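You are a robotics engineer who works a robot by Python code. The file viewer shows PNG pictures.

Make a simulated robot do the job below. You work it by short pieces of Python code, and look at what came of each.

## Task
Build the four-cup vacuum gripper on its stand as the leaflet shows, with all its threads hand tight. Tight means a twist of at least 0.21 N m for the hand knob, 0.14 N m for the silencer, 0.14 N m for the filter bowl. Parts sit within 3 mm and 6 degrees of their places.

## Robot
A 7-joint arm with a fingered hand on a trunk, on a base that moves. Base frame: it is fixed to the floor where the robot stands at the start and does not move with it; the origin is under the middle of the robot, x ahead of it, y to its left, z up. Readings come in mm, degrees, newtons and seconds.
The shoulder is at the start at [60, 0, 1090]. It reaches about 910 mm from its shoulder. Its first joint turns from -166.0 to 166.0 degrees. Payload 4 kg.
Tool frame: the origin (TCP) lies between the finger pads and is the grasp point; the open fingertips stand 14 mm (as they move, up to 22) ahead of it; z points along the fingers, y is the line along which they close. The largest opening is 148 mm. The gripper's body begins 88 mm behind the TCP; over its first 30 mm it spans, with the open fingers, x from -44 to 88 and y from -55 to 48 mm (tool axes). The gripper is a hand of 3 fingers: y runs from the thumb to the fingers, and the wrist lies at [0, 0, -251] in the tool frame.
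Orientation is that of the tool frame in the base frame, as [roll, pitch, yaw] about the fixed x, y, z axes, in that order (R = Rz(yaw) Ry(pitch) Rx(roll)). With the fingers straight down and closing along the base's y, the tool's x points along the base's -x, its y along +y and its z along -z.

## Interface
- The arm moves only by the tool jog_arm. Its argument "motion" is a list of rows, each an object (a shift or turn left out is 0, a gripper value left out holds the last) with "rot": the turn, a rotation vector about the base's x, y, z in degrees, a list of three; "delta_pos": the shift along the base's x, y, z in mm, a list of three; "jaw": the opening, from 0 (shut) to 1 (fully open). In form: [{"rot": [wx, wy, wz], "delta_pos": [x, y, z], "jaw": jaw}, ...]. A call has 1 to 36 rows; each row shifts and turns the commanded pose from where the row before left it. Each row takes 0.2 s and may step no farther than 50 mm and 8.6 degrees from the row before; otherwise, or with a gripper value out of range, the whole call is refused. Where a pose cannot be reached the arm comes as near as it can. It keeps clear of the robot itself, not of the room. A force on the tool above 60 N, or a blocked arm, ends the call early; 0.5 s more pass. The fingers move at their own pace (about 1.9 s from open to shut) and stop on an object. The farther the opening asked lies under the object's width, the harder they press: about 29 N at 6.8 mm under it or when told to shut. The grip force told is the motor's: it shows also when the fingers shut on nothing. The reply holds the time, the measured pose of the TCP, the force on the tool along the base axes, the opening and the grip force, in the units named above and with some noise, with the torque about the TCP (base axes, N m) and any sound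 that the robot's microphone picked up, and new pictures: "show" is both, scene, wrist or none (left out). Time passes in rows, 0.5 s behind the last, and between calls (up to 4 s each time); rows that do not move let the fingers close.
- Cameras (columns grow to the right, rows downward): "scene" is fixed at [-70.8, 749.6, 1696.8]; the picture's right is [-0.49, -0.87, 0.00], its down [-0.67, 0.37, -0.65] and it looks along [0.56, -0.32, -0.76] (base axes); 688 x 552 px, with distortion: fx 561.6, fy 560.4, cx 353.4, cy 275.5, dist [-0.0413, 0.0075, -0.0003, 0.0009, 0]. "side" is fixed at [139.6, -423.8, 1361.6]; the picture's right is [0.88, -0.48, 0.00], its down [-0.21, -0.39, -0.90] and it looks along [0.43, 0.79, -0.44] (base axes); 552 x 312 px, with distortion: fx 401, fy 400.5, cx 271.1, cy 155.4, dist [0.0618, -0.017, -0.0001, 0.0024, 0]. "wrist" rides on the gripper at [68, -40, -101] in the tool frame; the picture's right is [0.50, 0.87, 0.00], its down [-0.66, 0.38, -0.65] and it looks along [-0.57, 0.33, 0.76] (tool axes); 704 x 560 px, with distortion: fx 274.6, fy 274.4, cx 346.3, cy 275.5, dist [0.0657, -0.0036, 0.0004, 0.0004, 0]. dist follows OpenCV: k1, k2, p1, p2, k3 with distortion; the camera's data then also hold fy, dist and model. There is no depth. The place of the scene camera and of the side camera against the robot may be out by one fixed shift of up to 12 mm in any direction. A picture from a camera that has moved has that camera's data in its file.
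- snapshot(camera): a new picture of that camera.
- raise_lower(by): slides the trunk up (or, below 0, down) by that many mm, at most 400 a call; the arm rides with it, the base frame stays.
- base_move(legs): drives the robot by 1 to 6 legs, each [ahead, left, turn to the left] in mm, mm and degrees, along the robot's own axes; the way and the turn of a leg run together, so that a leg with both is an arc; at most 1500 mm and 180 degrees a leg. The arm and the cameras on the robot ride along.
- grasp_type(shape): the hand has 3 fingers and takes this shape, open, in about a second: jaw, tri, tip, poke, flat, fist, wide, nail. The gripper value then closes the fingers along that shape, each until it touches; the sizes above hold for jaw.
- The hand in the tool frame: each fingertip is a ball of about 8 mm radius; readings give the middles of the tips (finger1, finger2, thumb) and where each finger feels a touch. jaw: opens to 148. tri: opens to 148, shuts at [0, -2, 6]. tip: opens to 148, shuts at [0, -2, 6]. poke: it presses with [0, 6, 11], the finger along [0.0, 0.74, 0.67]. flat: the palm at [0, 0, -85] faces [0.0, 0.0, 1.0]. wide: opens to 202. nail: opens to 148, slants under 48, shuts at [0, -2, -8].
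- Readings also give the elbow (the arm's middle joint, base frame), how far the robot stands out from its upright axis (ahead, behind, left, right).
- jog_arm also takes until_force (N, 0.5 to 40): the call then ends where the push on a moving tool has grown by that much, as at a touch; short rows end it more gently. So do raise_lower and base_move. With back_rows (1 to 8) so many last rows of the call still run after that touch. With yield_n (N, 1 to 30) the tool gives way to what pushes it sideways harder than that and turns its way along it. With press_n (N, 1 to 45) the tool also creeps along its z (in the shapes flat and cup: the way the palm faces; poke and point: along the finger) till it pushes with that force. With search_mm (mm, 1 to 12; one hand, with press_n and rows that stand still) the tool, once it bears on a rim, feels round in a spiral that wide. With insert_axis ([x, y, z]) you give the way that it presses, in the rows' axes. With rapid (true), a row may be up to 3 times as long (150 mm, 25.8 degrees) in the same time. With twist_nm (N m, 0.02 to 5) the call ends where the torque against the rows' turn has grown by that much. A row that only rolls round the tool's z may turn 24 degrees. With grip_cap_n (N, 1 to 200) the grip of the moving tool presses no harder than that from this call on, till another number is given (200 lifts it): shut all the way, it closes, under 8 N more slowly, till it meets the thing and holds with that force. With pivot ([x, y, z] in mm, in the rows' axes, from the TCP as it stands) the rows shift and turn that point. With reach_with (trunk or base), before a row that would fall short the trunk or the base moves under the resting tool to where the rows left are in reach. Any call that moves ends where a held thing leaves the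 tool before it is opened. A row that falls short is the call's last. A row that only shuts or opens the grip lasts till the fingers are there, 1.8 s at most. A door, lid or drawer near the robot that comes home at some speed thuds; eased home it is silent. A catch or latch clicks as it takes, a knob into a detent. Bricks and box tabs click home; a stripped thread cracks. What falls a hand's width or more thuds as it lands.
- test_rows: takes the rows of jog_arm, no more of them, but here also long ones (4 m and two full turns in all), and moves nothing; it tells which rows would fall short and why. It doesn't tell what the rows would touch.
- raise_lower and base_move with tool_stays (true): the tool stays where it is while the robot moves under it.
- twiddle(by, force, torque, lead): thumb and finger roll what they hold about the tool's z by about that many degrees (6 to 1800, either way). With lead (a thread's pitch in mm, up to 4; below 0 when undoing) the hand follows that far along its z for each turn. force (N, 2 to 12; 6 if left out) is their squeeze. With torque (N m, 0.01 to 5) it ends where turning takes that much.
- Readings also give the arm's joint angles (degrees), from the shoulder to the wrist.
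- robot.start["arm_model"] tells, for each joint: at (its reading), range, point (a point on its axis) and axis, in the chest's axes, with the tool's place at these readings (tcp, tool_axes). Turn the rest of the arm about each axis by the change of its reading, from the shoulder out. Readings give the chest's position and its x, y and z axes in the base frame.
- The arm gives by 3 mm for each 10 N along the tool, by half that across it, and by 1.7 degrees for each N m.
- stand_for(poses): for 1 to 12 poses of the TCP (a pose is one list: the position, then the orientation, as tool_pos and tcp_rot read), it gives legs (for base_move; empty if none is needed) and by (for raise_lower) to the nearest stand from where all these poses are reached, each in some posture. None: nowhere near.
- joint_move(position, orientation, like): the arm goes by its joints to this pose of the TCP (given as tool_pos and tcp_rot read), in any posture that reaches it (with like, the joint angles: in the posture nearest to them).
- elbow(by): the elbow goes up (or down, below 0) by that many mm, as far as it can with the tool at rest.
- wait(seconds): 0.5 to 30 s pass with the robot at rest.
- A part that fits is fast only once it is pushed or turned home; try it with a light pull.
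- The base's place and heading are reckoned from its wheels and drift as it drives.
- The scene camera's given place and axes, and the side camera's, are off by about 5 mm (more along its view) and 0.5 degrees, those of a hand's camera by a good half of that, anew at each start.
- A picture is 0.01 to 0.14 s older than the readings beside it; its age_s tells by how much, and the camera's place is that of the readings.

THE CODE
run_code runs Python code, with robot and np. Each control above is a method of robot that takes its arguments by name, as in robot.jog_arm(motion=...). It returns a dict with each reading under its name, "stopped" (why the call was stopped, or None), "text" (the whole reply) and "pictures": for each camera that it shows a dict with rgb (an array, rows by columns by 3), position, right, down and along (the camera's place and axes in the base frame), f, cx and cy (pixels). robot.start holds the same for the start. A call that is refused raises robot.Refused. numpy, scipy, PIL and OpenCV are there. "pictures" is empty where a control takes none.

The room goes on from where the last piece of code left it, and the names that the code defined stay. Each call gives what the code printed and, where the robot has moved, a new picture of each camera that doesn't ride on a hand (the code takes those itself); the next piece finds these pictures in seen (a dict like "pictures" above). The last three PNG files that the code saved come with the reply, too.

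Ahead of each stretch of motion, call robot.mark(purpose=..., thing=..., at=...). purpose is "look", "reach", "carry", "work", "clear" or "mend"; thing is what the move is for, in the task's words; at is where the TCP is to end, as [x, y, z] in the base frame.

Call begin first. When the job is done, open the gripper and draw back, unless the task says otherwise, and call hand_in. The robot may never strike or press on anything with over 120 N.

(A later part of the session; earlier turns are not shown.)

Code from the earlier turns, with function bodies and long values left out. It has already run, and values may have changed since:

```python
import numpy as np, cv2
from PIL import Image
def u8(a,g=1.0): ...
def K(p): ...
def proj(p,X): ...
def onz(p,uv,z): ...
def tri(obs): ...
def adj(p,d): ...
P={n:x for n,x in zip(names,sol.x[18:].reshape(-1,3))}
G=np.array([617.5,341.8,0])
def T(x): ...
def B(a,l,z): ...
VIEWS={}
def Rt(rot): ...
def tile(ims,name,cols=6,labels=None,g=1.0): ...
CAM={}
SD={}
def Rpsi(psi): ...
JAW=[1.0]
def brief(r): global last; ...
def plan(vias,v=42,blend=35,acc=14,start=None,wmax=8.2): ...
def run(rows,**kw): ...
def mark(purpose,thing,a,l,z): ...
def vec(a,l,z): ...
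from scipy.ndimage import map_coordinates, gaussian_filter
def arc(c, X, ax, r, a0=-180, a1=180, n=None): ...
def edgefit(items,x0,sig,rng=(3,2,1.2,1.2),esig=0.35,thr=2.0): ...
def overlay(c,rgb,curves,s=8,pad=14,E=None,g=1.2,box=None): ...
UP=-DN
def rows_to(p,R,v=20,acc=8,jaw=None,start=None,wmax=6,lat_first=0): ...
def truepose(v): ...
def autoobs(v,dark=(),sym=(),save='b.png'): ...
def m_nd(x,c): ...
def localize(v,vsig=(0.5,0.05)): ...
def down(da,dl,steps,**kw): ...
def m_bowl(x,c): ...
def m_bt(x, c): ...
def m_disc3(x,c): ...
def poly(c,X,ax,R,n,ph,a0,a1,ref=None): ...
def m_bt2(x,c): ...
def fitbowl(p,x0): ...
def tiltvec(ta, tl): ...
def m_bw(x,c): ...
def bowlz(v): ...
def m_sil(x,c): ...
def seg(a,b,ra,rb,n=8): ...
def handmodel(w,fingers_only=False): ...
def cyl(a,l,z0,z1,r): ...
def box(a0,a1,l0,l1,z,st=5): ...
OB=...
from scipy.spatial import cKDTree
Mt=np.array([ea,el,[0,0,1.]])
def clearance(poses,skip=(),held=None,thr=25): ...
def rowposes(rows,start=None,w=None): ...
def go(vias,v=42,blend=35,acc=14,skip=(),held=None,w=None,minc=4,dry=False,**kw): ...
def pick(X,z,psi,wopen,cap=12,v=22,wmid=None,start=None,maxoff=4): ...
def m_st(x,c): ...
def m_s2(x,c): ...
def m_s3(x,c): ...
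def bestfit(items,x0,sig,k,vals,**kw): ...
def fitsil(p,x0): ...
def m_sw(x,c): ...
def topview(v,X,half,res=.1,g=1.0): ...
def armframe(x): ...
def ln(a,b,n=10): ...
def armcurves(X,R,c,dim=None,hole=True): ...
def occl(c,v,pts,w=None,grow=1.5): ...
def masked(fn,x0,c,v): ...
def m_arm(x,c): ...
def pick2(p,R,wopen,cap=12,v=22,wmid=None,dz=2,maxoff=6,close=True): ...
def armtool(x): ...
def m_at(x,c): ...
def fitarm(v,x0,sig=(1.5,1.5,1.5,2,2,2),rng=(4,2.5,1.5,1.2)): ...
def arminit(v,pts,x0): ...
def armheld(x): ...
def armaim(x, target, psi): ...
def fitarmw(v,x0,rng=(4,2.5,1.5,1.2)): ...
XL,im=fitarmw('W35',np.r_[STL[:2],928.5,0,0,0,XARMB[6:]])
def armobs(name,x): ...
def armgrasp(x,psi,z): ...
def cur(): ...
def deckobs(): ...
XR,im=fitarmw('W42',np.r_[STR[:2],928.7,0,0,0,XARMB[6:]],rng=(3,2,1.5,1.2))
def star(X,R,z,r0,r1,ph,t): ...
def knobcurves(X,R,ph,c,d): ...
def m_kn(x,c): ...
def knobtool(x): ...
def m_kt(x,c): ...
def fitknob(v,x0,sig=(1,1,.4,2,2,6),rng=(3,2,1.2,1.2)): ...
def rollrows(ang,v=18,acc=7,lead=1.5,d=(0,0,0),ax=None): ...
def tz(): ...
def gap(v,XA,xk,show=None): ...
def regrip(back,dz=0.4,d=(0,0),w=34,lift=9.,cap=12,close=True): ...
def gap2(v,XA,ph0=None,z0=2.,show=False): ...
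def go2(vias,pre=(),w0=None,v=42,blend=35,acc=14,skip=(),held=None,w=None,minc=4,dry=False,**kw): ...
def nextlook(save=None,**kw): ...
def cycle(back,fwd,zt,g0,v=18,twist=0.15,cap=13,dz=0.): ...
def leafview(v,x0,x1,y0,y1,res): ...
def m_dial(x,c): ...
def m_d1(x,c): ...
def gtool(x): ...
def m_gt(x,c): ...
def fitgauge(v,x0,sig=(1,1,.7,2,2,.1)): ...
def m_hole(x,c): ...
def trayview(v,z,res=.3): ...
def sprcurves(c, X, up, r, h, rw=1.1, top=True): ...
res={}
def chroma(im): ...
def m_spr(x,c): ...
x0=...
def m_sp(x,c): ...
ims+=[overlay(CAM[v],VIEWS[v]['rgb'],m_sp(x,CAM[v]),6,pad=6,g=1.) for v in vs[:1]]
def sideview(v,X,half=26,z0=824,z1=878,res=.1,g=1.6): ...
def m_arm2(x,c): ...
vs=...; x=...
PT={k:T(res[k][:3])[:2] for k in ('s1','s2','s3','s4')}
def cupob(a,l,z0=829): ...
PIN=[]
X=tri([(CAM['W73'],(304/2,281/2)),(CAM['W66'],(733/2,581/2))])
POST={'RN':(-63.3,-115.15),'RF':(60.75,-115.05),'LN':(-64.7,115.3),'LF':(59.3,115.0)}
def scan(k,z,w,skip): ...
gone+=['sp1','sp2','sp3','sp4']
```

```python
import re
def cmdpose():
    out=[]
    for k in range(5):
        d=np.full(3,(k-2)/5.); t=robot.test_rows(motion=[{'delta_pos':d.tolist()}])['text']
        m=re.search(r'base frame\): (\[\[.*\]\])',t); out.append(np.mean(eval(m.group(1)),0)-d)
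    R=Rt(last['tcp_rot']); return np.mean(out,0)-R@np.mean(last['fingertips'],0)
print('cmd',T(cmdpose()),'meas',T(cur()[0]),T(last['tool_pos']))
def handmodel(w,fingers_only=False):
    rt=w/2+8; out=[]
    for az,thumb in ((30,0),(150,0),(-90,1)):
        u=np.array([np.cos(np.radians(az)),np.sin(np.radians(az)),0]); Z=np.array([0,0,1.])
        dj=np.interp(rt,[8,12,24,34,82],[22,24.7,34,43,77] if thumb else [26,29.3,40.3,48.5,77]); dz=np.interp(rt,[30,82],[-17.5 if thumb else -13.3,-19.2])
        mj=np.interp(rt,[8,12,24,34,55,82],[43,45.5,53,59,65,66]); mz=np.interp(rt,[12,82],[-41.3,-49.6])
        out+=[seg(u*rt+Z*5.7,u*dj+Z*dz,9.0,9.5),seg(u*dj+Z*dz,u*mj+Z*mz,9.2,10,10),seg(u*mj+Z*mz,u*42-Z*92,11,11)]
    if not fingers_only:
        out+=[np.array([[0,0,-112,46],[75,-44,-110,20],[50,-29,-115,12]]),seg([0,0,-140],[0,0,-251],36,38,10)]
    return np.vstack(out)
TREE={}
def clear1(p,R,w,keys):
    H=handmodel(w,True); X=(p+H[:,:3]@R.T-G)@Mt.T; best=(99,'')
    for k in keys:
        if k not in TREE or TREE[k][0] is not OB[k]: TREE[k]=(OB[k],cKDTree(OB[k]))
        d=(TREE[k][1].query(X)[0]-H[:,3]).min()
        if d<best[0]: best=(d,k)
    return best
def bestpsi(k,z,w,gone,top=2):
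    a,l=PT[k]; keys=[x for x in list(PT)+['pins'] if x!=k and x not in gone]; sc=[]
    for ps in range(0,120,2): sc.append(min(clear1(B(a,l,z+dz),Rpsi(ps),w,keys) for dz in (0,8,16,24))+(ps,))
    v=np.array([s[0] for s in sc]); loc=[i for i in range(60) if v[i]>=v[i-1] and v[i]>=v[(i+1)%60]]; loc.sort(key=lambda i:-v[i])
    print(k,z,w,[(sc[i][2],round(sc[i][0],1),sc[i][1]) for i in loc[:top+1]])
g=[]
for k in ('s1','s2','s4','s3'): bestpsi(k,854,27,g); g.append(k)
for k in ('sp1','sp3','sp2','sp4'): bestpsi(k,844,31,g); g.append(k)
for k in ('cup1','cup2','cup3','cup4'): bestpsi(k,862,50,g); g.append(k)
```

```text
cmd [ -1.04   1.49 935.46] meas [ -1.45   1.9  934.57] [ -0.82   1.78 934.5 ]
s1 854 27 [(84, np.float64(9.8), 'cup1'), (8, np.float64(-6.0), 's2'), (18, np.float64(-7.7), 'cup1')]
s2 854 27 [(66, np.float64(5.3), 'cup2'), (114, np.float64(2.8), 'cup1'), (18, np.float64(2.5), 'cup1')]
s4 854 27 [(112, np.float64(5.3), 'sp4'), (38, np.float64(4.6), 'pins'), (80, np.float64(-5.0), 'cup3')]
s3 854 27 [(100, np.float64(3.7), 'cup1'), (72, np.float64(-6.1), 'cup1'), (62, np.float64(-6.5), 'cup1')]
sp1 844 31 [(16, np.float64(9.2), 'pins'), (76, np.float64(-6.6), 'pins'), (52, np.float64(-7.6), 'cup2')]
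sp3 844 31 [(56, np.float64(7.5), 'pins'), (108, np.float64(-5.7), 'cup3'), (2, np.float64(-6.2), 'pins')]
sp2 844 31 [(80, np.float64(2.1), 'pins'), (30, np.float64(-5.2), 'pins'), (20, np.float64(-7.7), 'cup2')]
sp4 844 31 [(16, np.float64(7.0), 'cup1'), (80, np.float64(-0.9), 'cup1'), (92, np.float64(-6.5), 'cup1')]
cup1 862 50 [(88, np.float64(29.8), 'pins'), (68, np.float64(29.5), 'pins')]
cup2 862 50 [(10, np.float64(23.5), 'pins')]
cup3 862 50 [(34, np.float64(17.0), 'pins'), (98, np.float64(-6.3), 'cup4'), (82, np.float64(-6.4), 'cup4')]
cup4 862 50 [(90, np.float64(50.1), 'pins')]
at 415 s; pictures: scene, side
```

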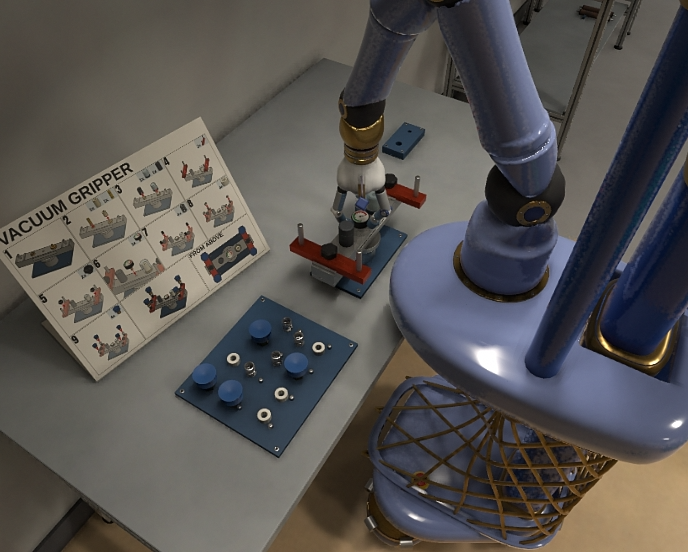

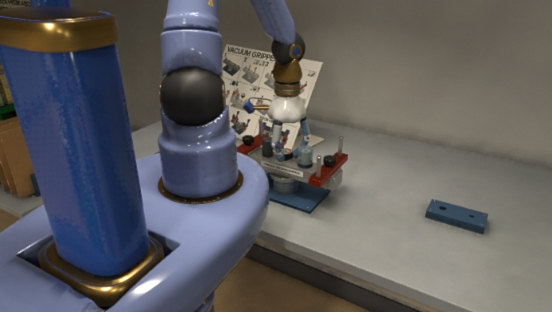

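```python
def bestpsi(k,z,w,gone,rng=range(-200,40,2)):
    a,l=PT[k]; keys=[x for x in list(PT)+['pins'] if x!=k and x not in gone]; sc=[]
    for ps in rng: sc.append(min(clear1(B(a,l,z+dz),Rpsi(ps),w,keys) for dz in (0,8,16,24))+(ps,))
    v=np.array([s[0] for s in sc]); loc=[i for i in range(1,len(v)-1) if v[i]>=v[i-1] and v[i]>=v[i+1] and v[i]>0]
    print(k,z,w,[(sc[i][2],round(float(sc[i][0]),1),sc[i][1]) for i in loc])
g=[]
for k in ('s1','s2','s4','s3'): bestpsi(k,854,27,g); g.append(k)
for k in ('sp1','sp3','sp2','sp4'): bestpsi(k,844,31,g); g.append(k)
print(robot.stand_for(poses=[list(B(*POST['LN'],955))+[180,0,-151.3-60],list(B(*POST['RN'],955))+[180,0,-151.3-60]])['text'])
```

```text
s1 854 27 [(-156, 9.7, 'cup1'), (-36, 9.8, 'cup1')]
s2 854 27 [(-170, 6.6, 'sp1'), (-142, 2.7, 'cup1'), (-102, 2.5, 'cup1'), (-84, 1.2, 'sp1'), (-54, 5.3, 'cup2'), (18, 2.5, 'cup1'), (36, 1.2, 'sp1')]
s4 854 27 [(-198, 5.3, 'pins'), (-156, 0.7, 's3'), (-128, 5.3, 'sp4'), (-80, 4.3, 'cup3'), (-8, 5.3, 'sp4')]
s3 854 27 [(-138, 3.5, 'cup2'), (-18, 3.6, 'cup1')]
sp1 844 31 [(-104, 9.2, 'pins'), (16, 9.2, 'pins')]
sp3 844 31 [(-184, 7.5, 'pins'), (-64, 7.5, 'pins')]
sp2 844 31 [(-160, 2.1, 'pins'), (-40, 2.1, 'pins')]
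sp4 844 31 [(-102, 6.5, 'cup4'), (16, 7.0, 'cup1')]
legs: []
by: -100.0
at 415 s; pictures: scene, side
```

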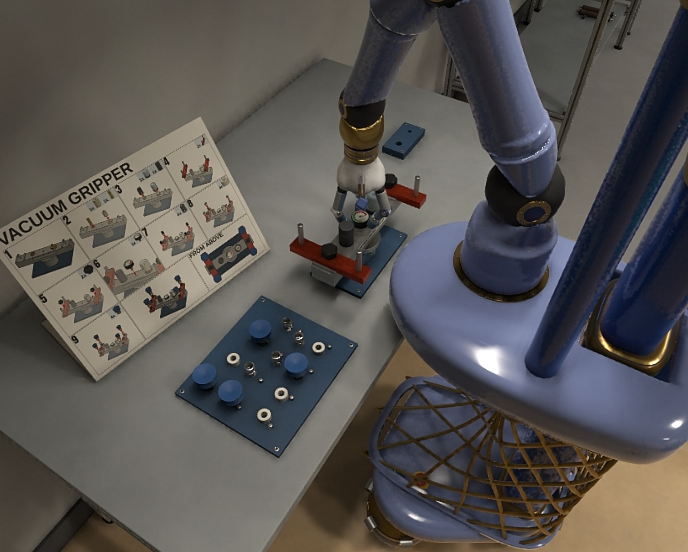

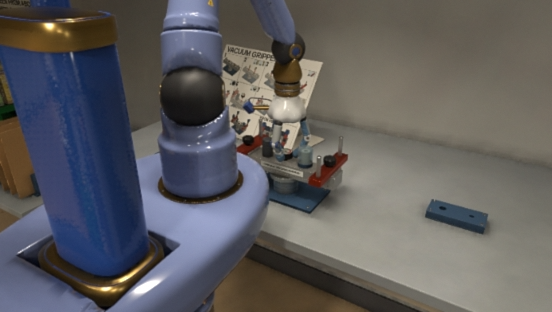

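```python
mark('clear','gauge',108,234,990)
c0=T(cur()[0])
vias=[(c0[0]+.2,c0[1]+.5,990,-88.6,41),(5,15,1030,-84,36),(70,150,1025,-55,30),(108,234,990,-36,28)]
pre=[{'delta_pos':vec(0,0.4,2)},{'delta_pos':vec(0,0,5)}]
j=JAW[0]; JAW[0]=41/148; p0,R0=cur(); rows=plan(vias,blend=[15,30,50],acc=10,start=(p0+np.array(vec(0,.4,7)),R0)); JAW[0]=j
rows=[{'jaw':41/148}]+pre+rows
print(robot.test_rows(motion=rows)['text']); print(clearance(rowposes(rows[1:],w=41),('gauge',)))
r=run(rows)
print('cmd',T(cmdpose()),'meas',T(cur()[0]))
```

```text
every row is in reach
fingertips at the last pose, as now bent (base frame): [[581.0, 601.0, 986.0], [621.0, 596.0, 986.0], [596.0, 565.0, 985.0]]
{'beam': (4.4, 0), 'bowl': (1.1, 0), 'sil': (1.4, 2)}
t=419.5 T=[107.12 232.26 988.2 ] psi=-35.8 tilt=[ 0.1 -0.2] F=[ 0.77  0.15 -0.2 ] M=[-0.01, 0.0, 0.0] w=27.7 g=0.0 q=[-50.6, 30.2, -30.0, 106.2, 19.4, 48.7, -42.2] trunk=2.0  ["joints allow a turn about the tool's z of: [250.0, -190.0]"]
cmd [108.66 233.66 990.93] meas [106.55 232.93 988.71]
at 419 s; pictures: scene, side
```

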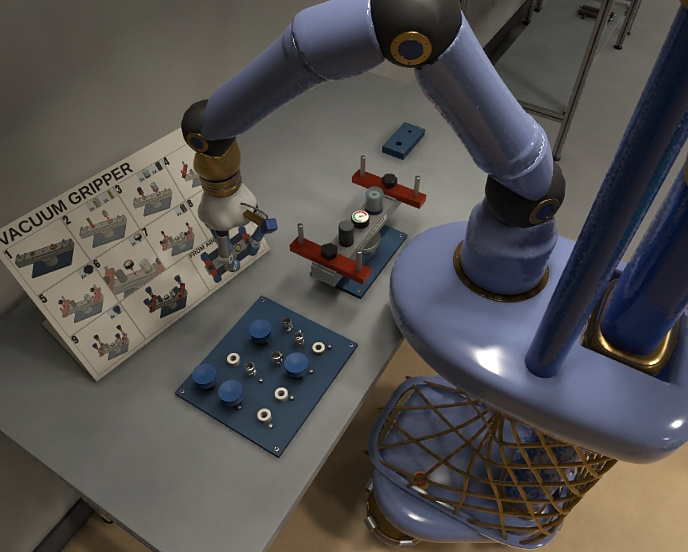

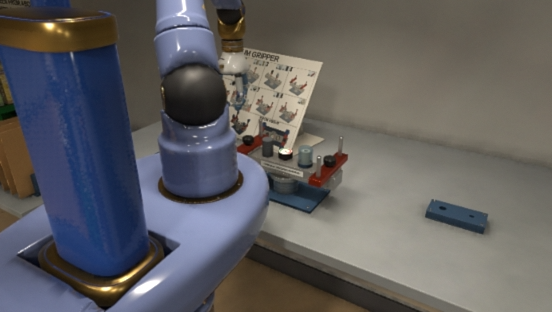

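```python
nL=nextlook('w.png',n=5)
mark('reach','spring',18,234,990)
r=brief(robot.base_move(legs=[[-90,0,0]])); print(r['text'])
n=nextlook('a.png',n=4); print(n)
Image.fromarray(leafview(nL,-440,10,0,310,.25)).save('b.png')
```

```text
W82 camTCP [106.75 233.4  989.25] psi -35.77 tilt [ 0.02 -0.17] tips [[19.4, 11.4, 6.1], [-19.2, 12.0, 5.5], [0.1, -22.3, 5.8]]
t=421.0 T=[ 18.35 231.49 989.  ] psi=-35.9 tilt=[ 0.02 -0.14] F=[-0.08  0.27 -0.5 ] M=[0.03, 0.01, -0.03] w=27.7 g=0.0 q=[-50.6, 30.2, -30.1, 106.2, 19.4, 48.7, -42.2] trunk=2.0  []
time_s: 421.0
tool_pos: [521.2, 542.1, 989.0]
tcp_rot: [-179.9, 0.1, 172.8]
ft_force: [-0.2, 0.2, -0.5]
wrist_torque: [0.03, 0.01, -0.03]
width: 27.7
grasp_force: 0.0
shape: tip
fingertips: [[19.4, 11.4, 6.1], [-19.2, 12.0, 5.5], [0.1, -22.3, 5.8]]
joint angles: [-50.6, 30.2, -30.1, 106.2, 19.4, 48.7, -42.2]
elbow: [322.9, 360.1, 1428.8]
trunk travel left (down, up): [-588.0, 2.0]
robot x, y, heading: [221.9, 141.5, 29.4]
stands out: [522.0, 329.0, 339.0, 319.0]
chest position: [222.8, 140.5, 1153.6]
chest axes: [[0.8697, 0.4936, -0.0003], [-0.4936, 0.8697, -0.0002], [0.0002, 0.0003, 1.0]]
W83 camTCP [ 16.76 232.54 991.42] psi -35.87 tilt [ 0.15 -0.08] tips [[19.4, 11.4, 6.1], [-19.2, 12.0, 5.5], [0.1, -22.3, 5.8]]
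W83
at 421 s; pictures: scene, side, w.png, a.png, b.png
```

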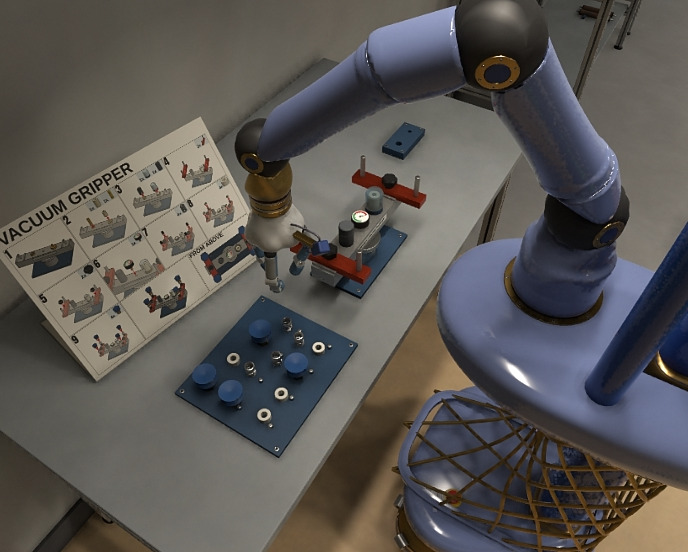

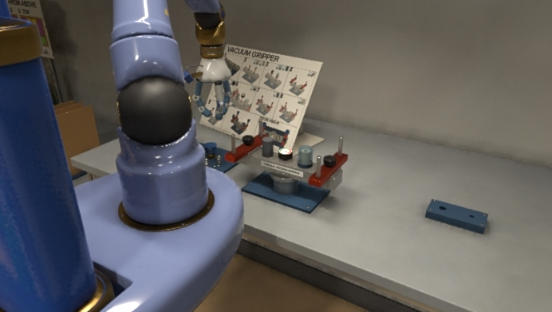

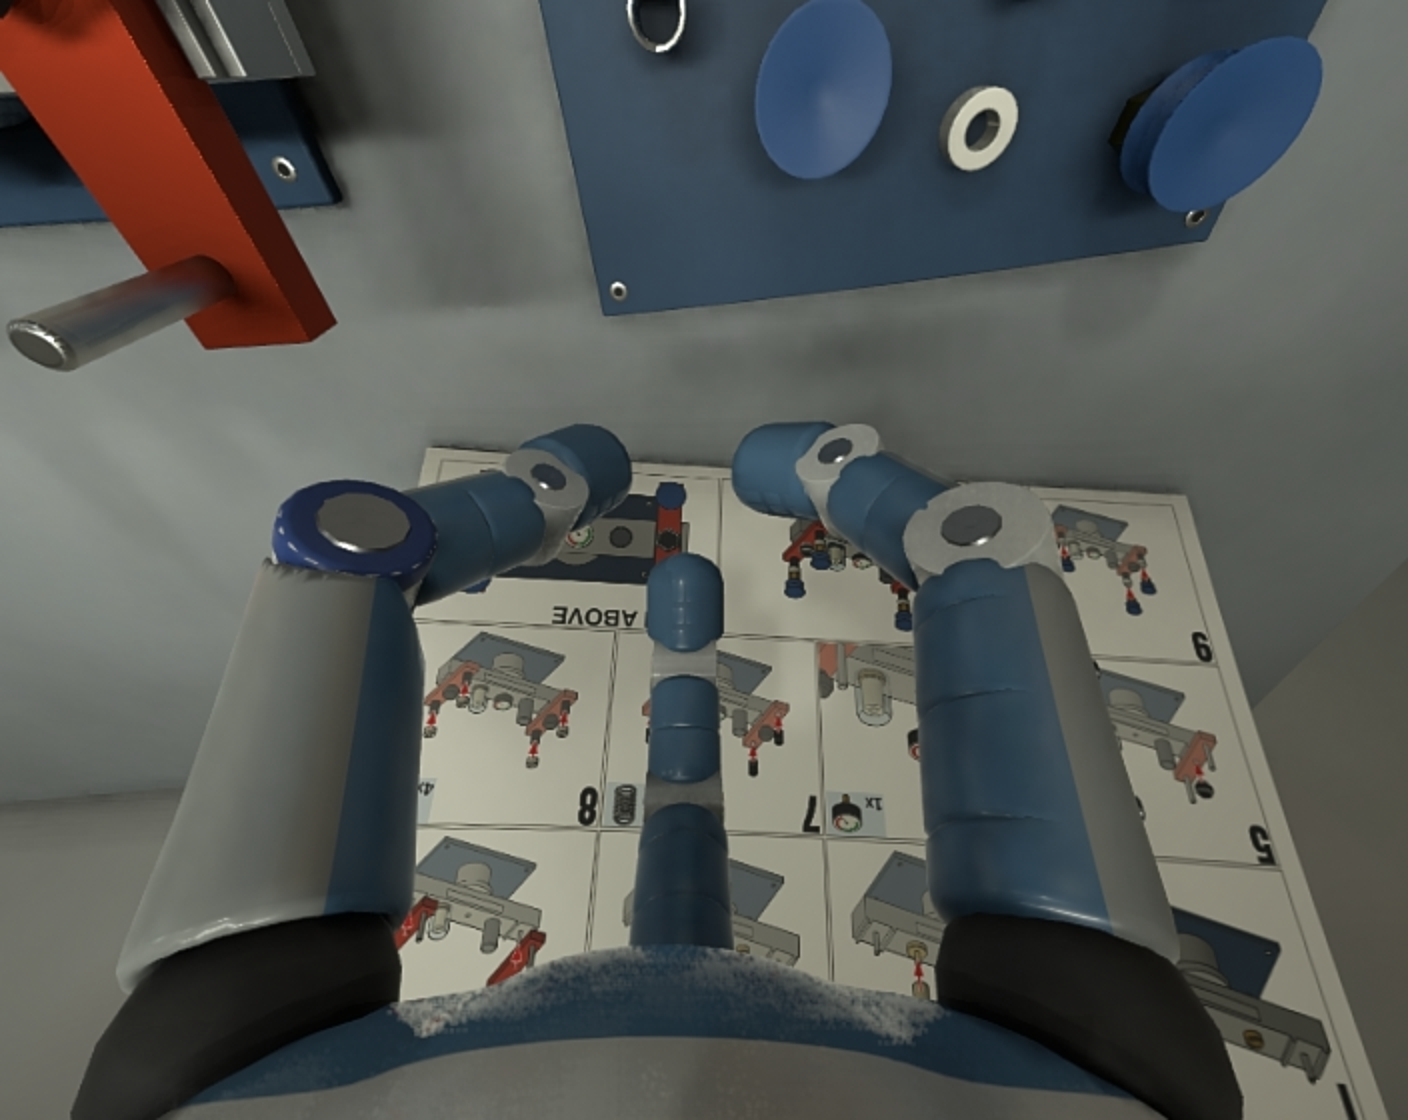

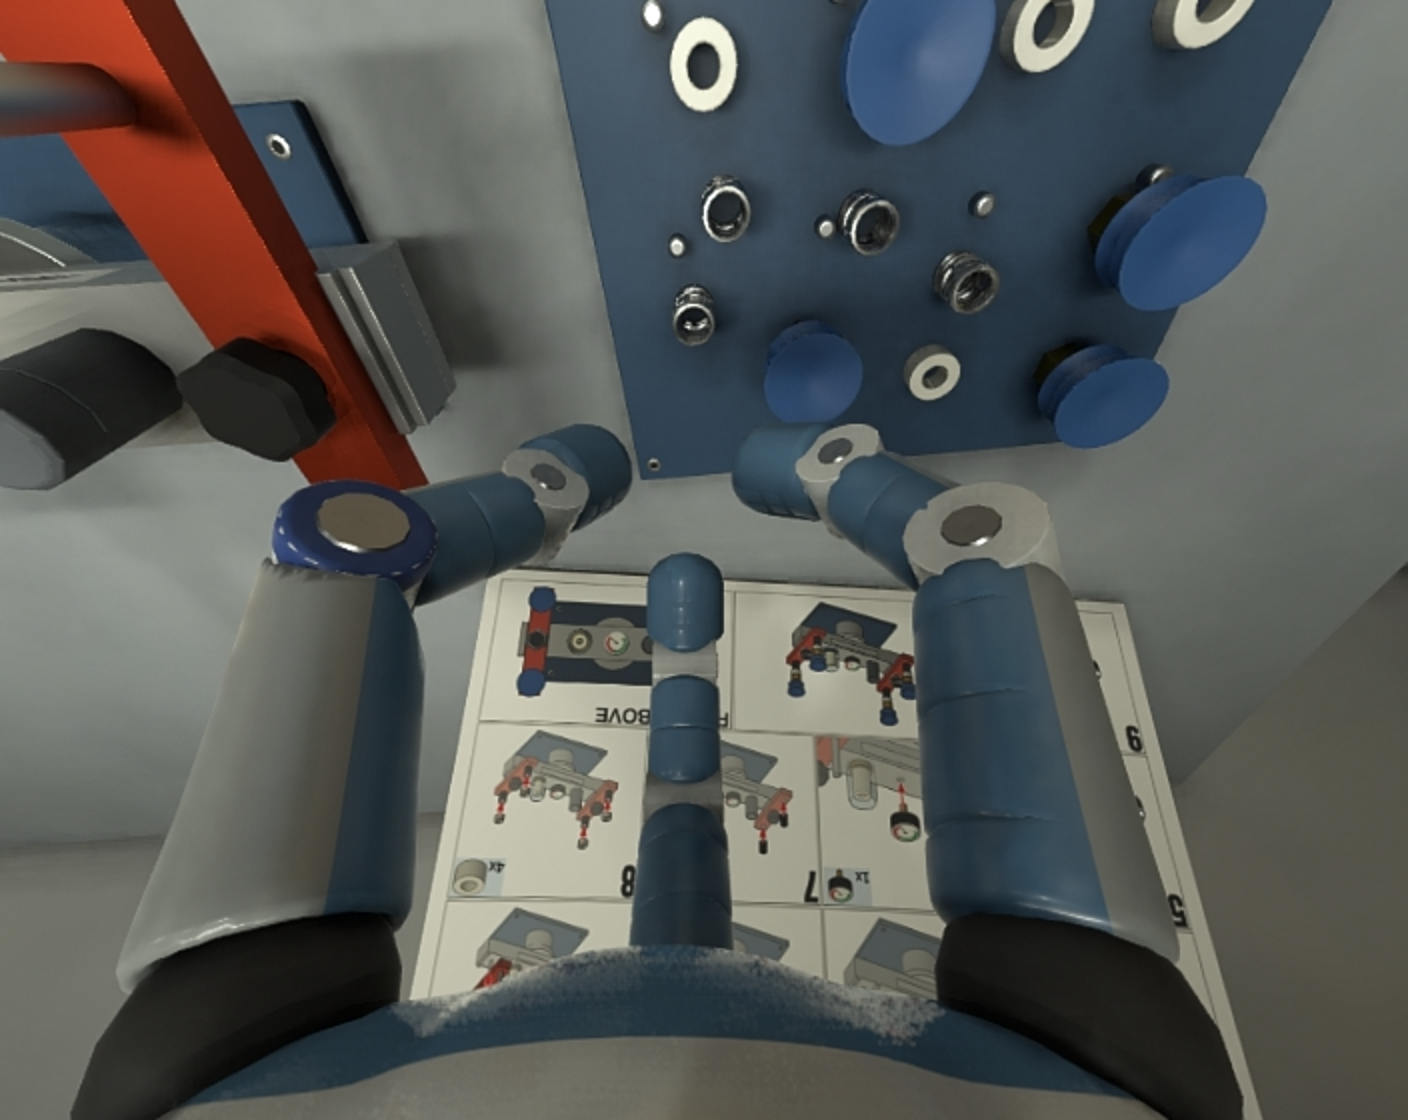

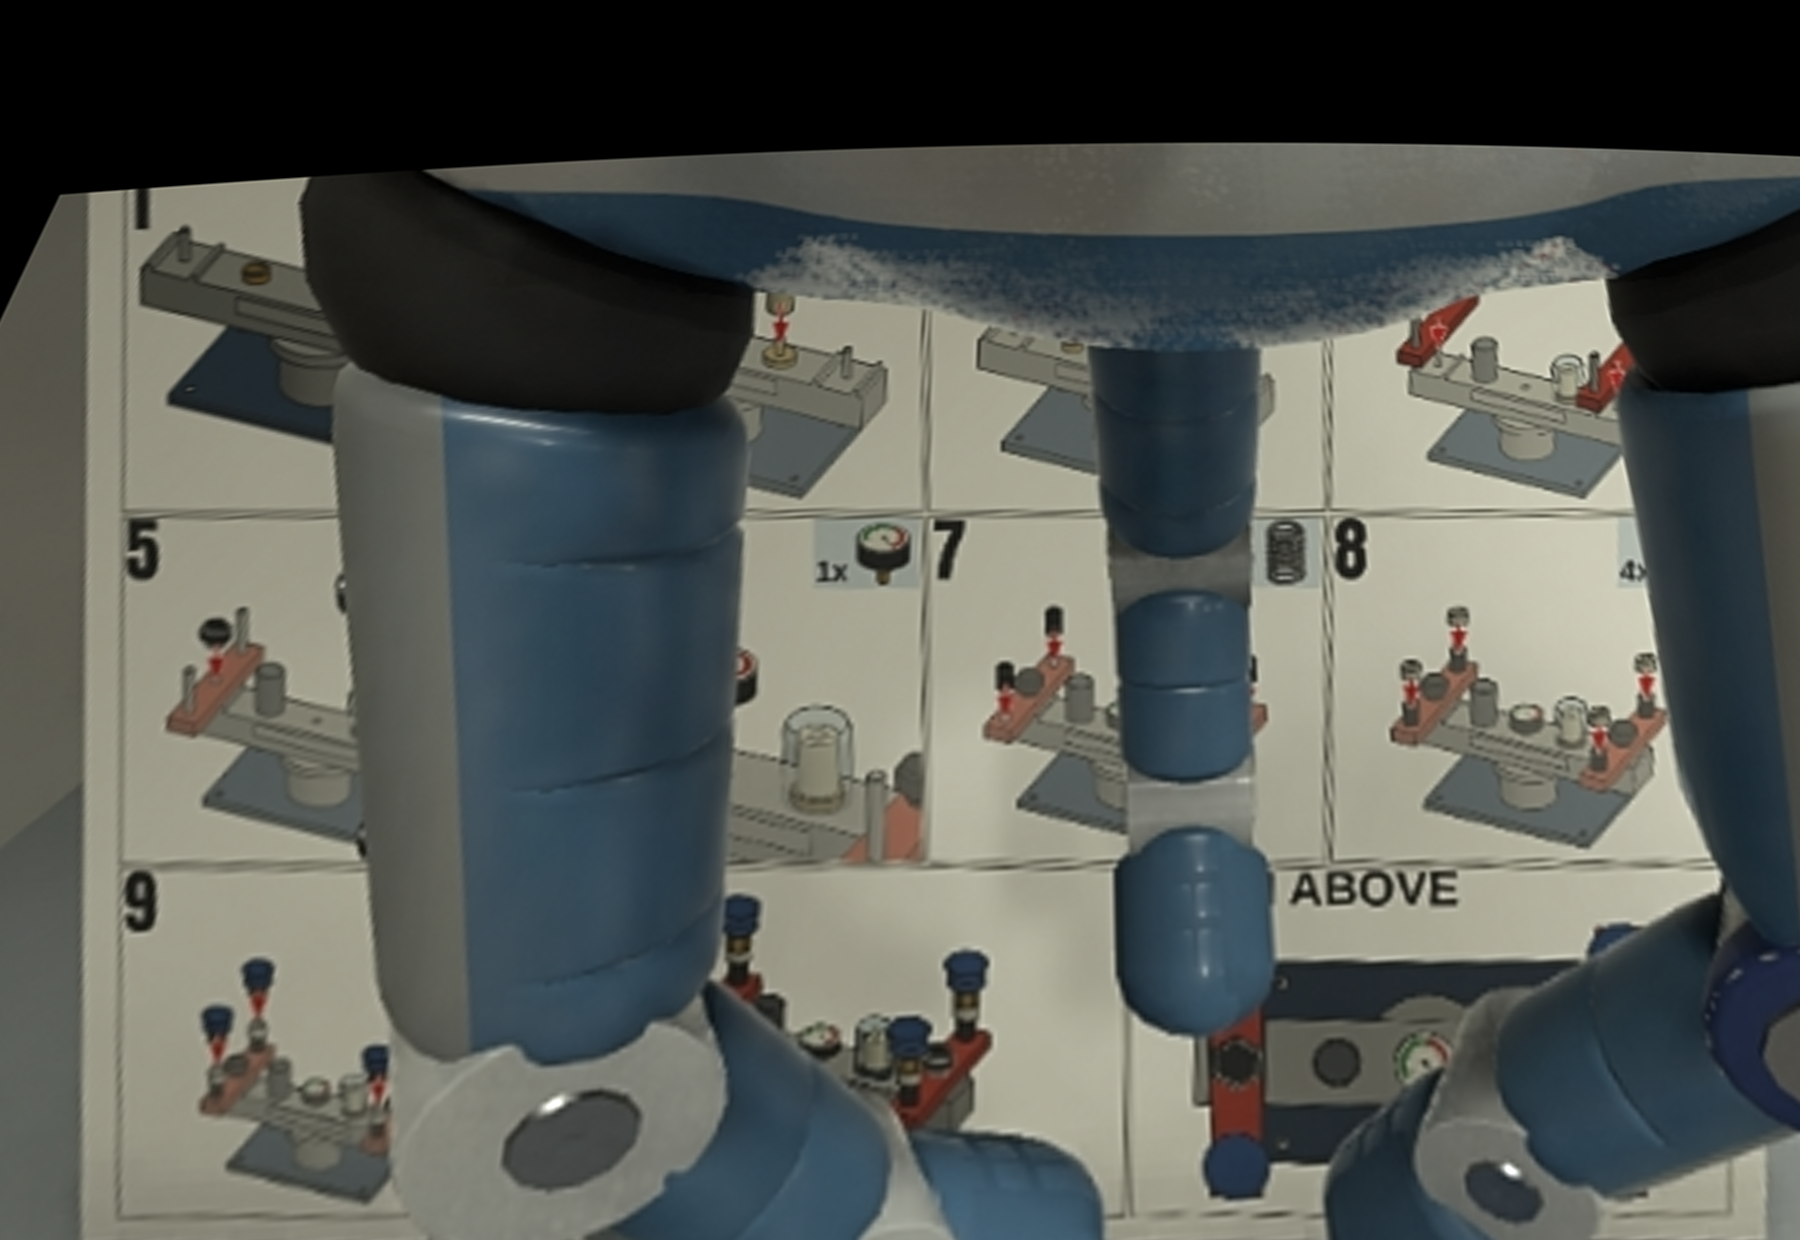

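```python
autoobs('W82',dark=['ts3','ps4'],save='b.png'); localize('W82')
autoobs('W83',dark=['ts3','ps2'],sym=['sp1','sp4'],save='c.png'); print([k for k in SD]); localize('W83',vsig=(5,.3))
print(T(truepose('W83')[0]), T(truepose('W82')[0]))
```

```text
loc W82 [-0.01 -0.07  0.17 -0.   -0.   -0.01] max res 0.4
['A1', 'A2', 'Ah', 'Bfar', 'Bnear', 'Bh', 'gauge', 'yel', 'studRtop', 'studRbase', 'spig', 'ghole', 'sock', 'studLtop', 'studLbase', 'ps1', 'ps2', 'hs1', 'hs2', 'hs3', 'bowl', 'sil', 'knob1', 'knob2', 'elem', 'cup1', 'cup2', 'cup3', 'cup4', 'sp1', 'sp2', 'sp3', 'sp4', 'ts1', 'ts2', 'ts3', 'ts4', 'ps3', 'ps4']
loc W83 [ 0.76 -0.79 -1.55 -0.11 -0.03  0.01] max res 0.3
[ 17.01 231.3  989.86] [106.71 233.32 989.42]
at 421 s; pictures: b.png, c.png
```

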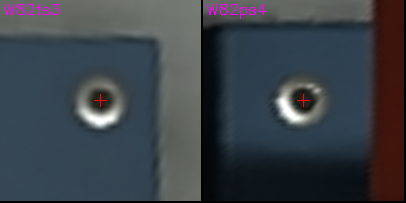

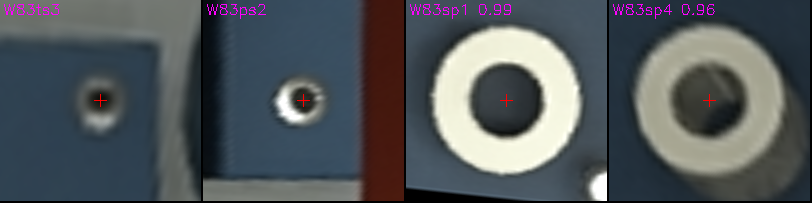

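```python
localize('W83',vsig=(1,.07))
def m_cup(x,c): return [arc(c,x[:3],UP,x[3],0,350,36)]
def fitpart(k,vs,sig=(1.5,1.5),show=None):
    X=B(*PT[k],0)
    if k[0]=='c': x0=np.r_[X[:2],870.6,19.9]; f=m_cup; pre=lambda im:im; s=[*sig,.05,.05]
    elif k[1]=='p': x0=np.r_[X[:2],841.0,11.02,5.49,11.8]; f=lambda x,c:m_sp(x,c)[:2]; pre=lambda im:im; s=[*sig,.05,.02,.02,.02]
    else: x0=np.r_[X[:2],855.4,8.52,829.7]; f=m_spr; pre=chroma; s=[*sig,.05,.02,.02]
    its=[(CAM[v],pre(VIEWS[v]['rgb']),masked(f,x0,CAM[v],v)) for v in vs]
    x=edgefit(its,x0,s,rng=(3,2,1.2,1.2)); 
    if show is not None: show+= [overlay(CAM[v],VIEWS[v]['rgb'],f(x,CAM[v]),4,pad=6,g=1.2) for v in vs]
    return T(x[:3])[:2]
ims=[]
for k,vs in {'s1':['W83'],'s2':['W83'],'s3':['W83'],'s4':['W83'],'sp1':['W83'],'sp2':['W83'],'sp3':['W71'],'sp4':['W82','W83'],'cup1':['W82'],'cup2':['W83'],'cup3':['W83'],'cup4':['W82','W83']}.items():
    q=fitpart(k,vs,show=ims); print(k,PT[k],q,'rms %.2f'%edgefit.rms)
    if np.abs(q-PT[k]).max()<1.5: PT[k]=(q+PT[k])/2
tile(ims,'a.png',5)
for uv in [(677,245),(825,228),(984,204),(653,14)]: print('pin',T(onz(CAM['W83'],np.array(uv)/2-.25,835)))
```

```text
loc W83 [ 0.84 -1.1  -1.45 -0.04 -0.01  0.01] max res 0.6
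s1 [ 17.95 234.06] [ 18.19 233.47] rms 0.39
s2 [-18.91 249.08] [-18.84 249.44] rms 0.43
s3 [ -7.94 303.68] [ -8.11 303.74] rms 0.43
s4 [ 18.21 345.3 ] [ 18.05 345.51] rms 0.43
sp1 [-58.09 244.69] [-58.09 244.71] rms 0.13
sp2 [-54.37 354.59] [-54.17 354.6 ] rms 0.12
sp3 [-53.08 401.32] [-52.31 401.45] rms 0.14
sp4 [ 58.46 341.9 ] [ 58.72 341.94] rms 0.15
cup1 [ 40.04 280.41] [ 40.77 280.94] rms 0.13
cup2 [-53.77 305.44] [-53.82 305.71] rms 0.19
cup3 [  7.34 405.89] [  8.2  405.51] rms 0.23
cup4 [ 65.45 403.13] [ 65.95 403.05] rms 0.27
pin [ -7.13 229.48 835.  ]
pin [ -6.49 289.14 835.  ]
pin [ -6.87 349.26 835.  ]
pin [-71.48 229.71 835.  ]
at 421 s; pictures: none, as the robot has not moved
```

```python
for k,(a,l) in PT.items(): OB[k]=cupob(a,l) if k[0]=='c' else cyl(a,l,829,841,11) if k[1]=='p' else cyl(a,l,829,855.4,8.5)
OB['pins']=np.vstack([cyl(a,l,829,835.5,3.7) for a in (-7,-71.7) for l in (229.5,289.5,349.5,409.5)])
OB['deck']=OB['deck']+np.array([-90,-2,0]); GONE=[]
RES=[]
def cmdstart():
    return cmdpose(),cur()[1]
def go3(vias,w0=None,pre=(),v=42,blend=35,acc=14,skip=(),held=None,w=None,minc=3,dry=False,**kw):
    st=cmdstart(); j=JAW[0]
    if w0 is not None: JAW[0]=w0/148
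    rows=plan(vias,v,blend,acc,start=st); cl=clearance(rowposes(rows,start=st,w=w),skip,held,thr=12); JAW[0]=j
    rows=([{'jaw':w0/148}] if w0 is not None else [])+list(pre)+rows
    t=robot.test_rows(motion=rows[:36])['text']; print(len(rows),'rows; clearance',cl)
    if not t.startswith('every row'): print(t); raise RuntimeError('not in reach')
    if any(x[0]<minc for x in cl.values()): raise RuntimeError('too close')
    if dry: return rows
    return run(rows,**kw)
def seetray(k,save='w.png'):
    """Look, and return the TCP in the table frame, found from the tray parts in view."""
    n=nextlook(save); c0=CAM[n]; ks=[]
    for q in PT:
        if q in GONE or (q[0]=='s' and q[1]!='p' and q!=k): continue
        X=B(*PT[q],850)
        if np.linalg.norm((X-c0['position'])[:2])<170 and (X-c0['position'])@c0['along']>20: ks.append(q)
    def model(q):
        X=B(*PT[q],0)
        if q[0]=='c': return lambda c:m_cup(np.r_[X[:2],870.6,19.9],c)
        if q[1]=='p': return lambda c:m_sp(np.r_[X[:2],841.0,11.02,5.49,11.8],c)[:2]
        return lambda c:m_spr(np.r_[X[:2],855.4,8.52,829.7],c)
    def hidden(q,pts):
        m=np.zeros(len(pts),bool); C=c0['position']
        for o in PT:
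            if o==q or o in GONE: continue
            X=B(*PT[o],0); lv=[(870.6,21),(861,19),(851,19),(840,12)] if o[0]=='c' else [(841,12)] if o[1]=='p' else [(855,9.5),(845,9.5)]
            for z,r_ in lv:
                s=(z-C[2])/(pts[:,2]-C[2]); Y=C+(pts-C)*s[:,None]; m|=(s<1)&(np.linalg.norm(Y[:,:2]-X[:2],axis=1)<r_)
        return m
    its=[]; used=[]
    for q in ks:
        f=model(q); runs=[]
        for i,cv_ in enumerate(f(c0)):
            uv=proj(c0,cv_); ok=~occl(c0,n,cv_)&~hidden(q,cv_); idx=np.where(ok)[0]
            runs+=[(i,g) for g in np.split(idx,np.where(np.diff(idx)>1)[0]+1) if len(g)>=3]
        if not runs: continue
        base=[f(c0)[i][g] for i,g in runs]; spring=q[0]=='s' and q[1]!='p'
        its.append((c0,chroma(VIEWS[n]['rgb']) if spring else VIEWS[n]['rgb'],lambda x,c,base=base:[b-x[:3] for b in base])); used.append(q)
    x=edgefit(its,[0,0,0],[1,1,.8],rng=(4,2.5,1.5,1.2)); CAM[n]=adj(c0,np.r_[x,0,0,0]); tp=truepose(n)[0]
    cm=cmdpose(); print('  used',used,'shift',x,'rms %.2f'%edgefit.rms,'TCP',T(tp),'cmd',T(cm),'res',T(tp)-T(cm)); RES.append((n,T(tp),T(cm)))
    return n,tp,cm
a,l=PT['s1']; mark('reach','spring',a,l,852)
r=go3([(a,l,892,-36,28)],acc=12)
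n,tp,cm=seetray('s1'); print(PT['s1'],fitpart('s1',[n]))
```

```text
6 rows; clearance {}
t=422.5 T=[ 19.2  232.62 893.8 ] psi=-35.9 tilt=[ 0.02 -0.14] F=[0.14 0.04 1.1 ] M=[0.01, 0.03, -0.01] w=27.7 g=0.1 q=[-45.1, 40.9, -23.0, 107.7, 25.2, 36.4, -46.6] trunk=2.0  ["joints allow a turn about the tool's z of: [250.0, -200.0]"]
W84 camTCP [ 19.42 232.48 893.46] psi -35.87 tilt [ 0.11 -0.1 ] tips [[19.4, 11.4, 6.1], [-19.2, 12.0, 5.5], [0.1, -22.3, 5.8]]
  used ['s1', 'cup1', 'cup2', 'sp1', 'sp2', 'sp4'] shift [-1.14 -0.51 -0.19] rms 0.41 TCP [ 18.17 232.58 893.28] cmd [ 18.05 233.63 892.  ] res [ 0.12 -1.05  1.28]
[ 18.07 233.76] [ 17.59 233.28]
at 422 s; pictures: scene, side, w.png
```

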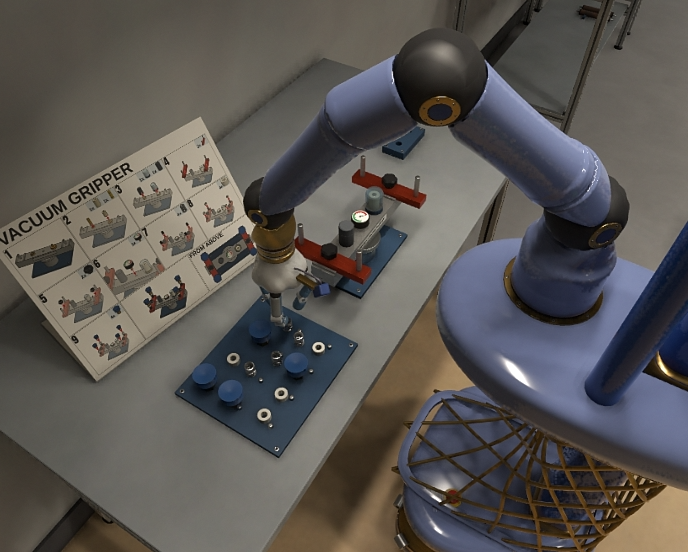

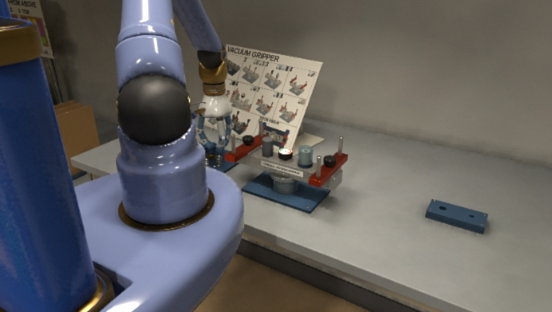

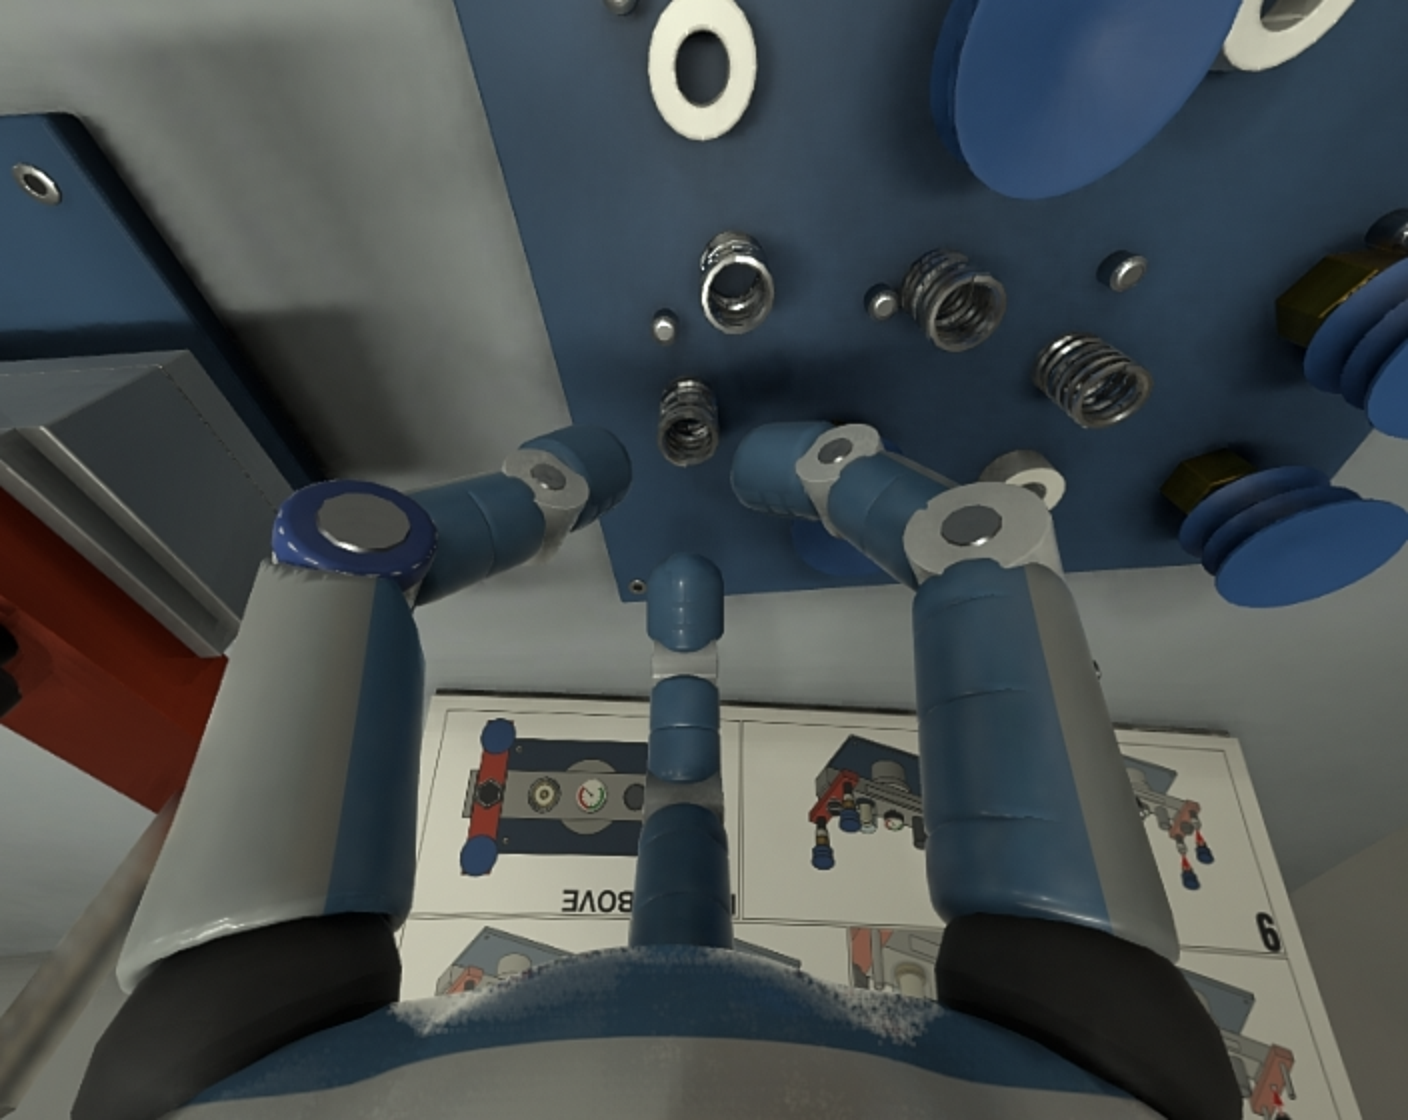

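```python
def descend(k,z,psi,w,tp,cm,f=.7,v=16):
    tgt=B(*PT[k],z)-f*(tp-cm); R0=cur()[1]
    rows=rows_to(tgt,Rpsi(psi),v=v,acc=7,jaw=w,start=(cm,R0),lat_first=.4)
    print('  clearance',clearance(rowposes(rows,start=(cm,R0),w=w),(k,),None,thr=10))
    return run(rows)
PT['s1']=np.array([17.85,233.5])
r=descend('s1',852.5,-36,27,tp,cm)
n,tp,cm=seetray('s1'); print(PT['s1'],fitpart('s1',[n]))
```

```text
clearance {'s2': (9.7, 12), 'pins': (8.3, 14)}
t=423.8 T=[ 18.67 234.17 852.7 ] psi=-35.8 tilt=[-0.06 -0.08] F=[0.24 0.44 0.5 ] M=[0.01, 0.02, 0.0] w=26.8 g=0.1 q=[-43.7, 46.3, -20.7, 107.2, 28.7, 31.8, -49.3] trunk=2.0  ["joints allow a turn about the tool's z of: [250.0, -200.0]"]
W85 camTCP [ 17.74 234.31 852.2 ] psi -35.80 tilt [ 0.05 -0.19] tips [[19.4, 11.4, 6.1], [-19.1, 10.6, 6.4], [-0.1, -21.1, 5.3]]
  used ['s1', 'cup1', 'cup2', 'sp1', 'sp4'] shift [-0.09 -0.55 -0.47] rms 0.40 TCP [ 17.4  233.87 851.73] cmd [ 17.77 234.25 851.73] res [-0.37 -0.38 -0.01]
[ 17.85 233.5 ] [ 16.97 233.5 ]
at 424 s; pictures: scene, side, w.png
```

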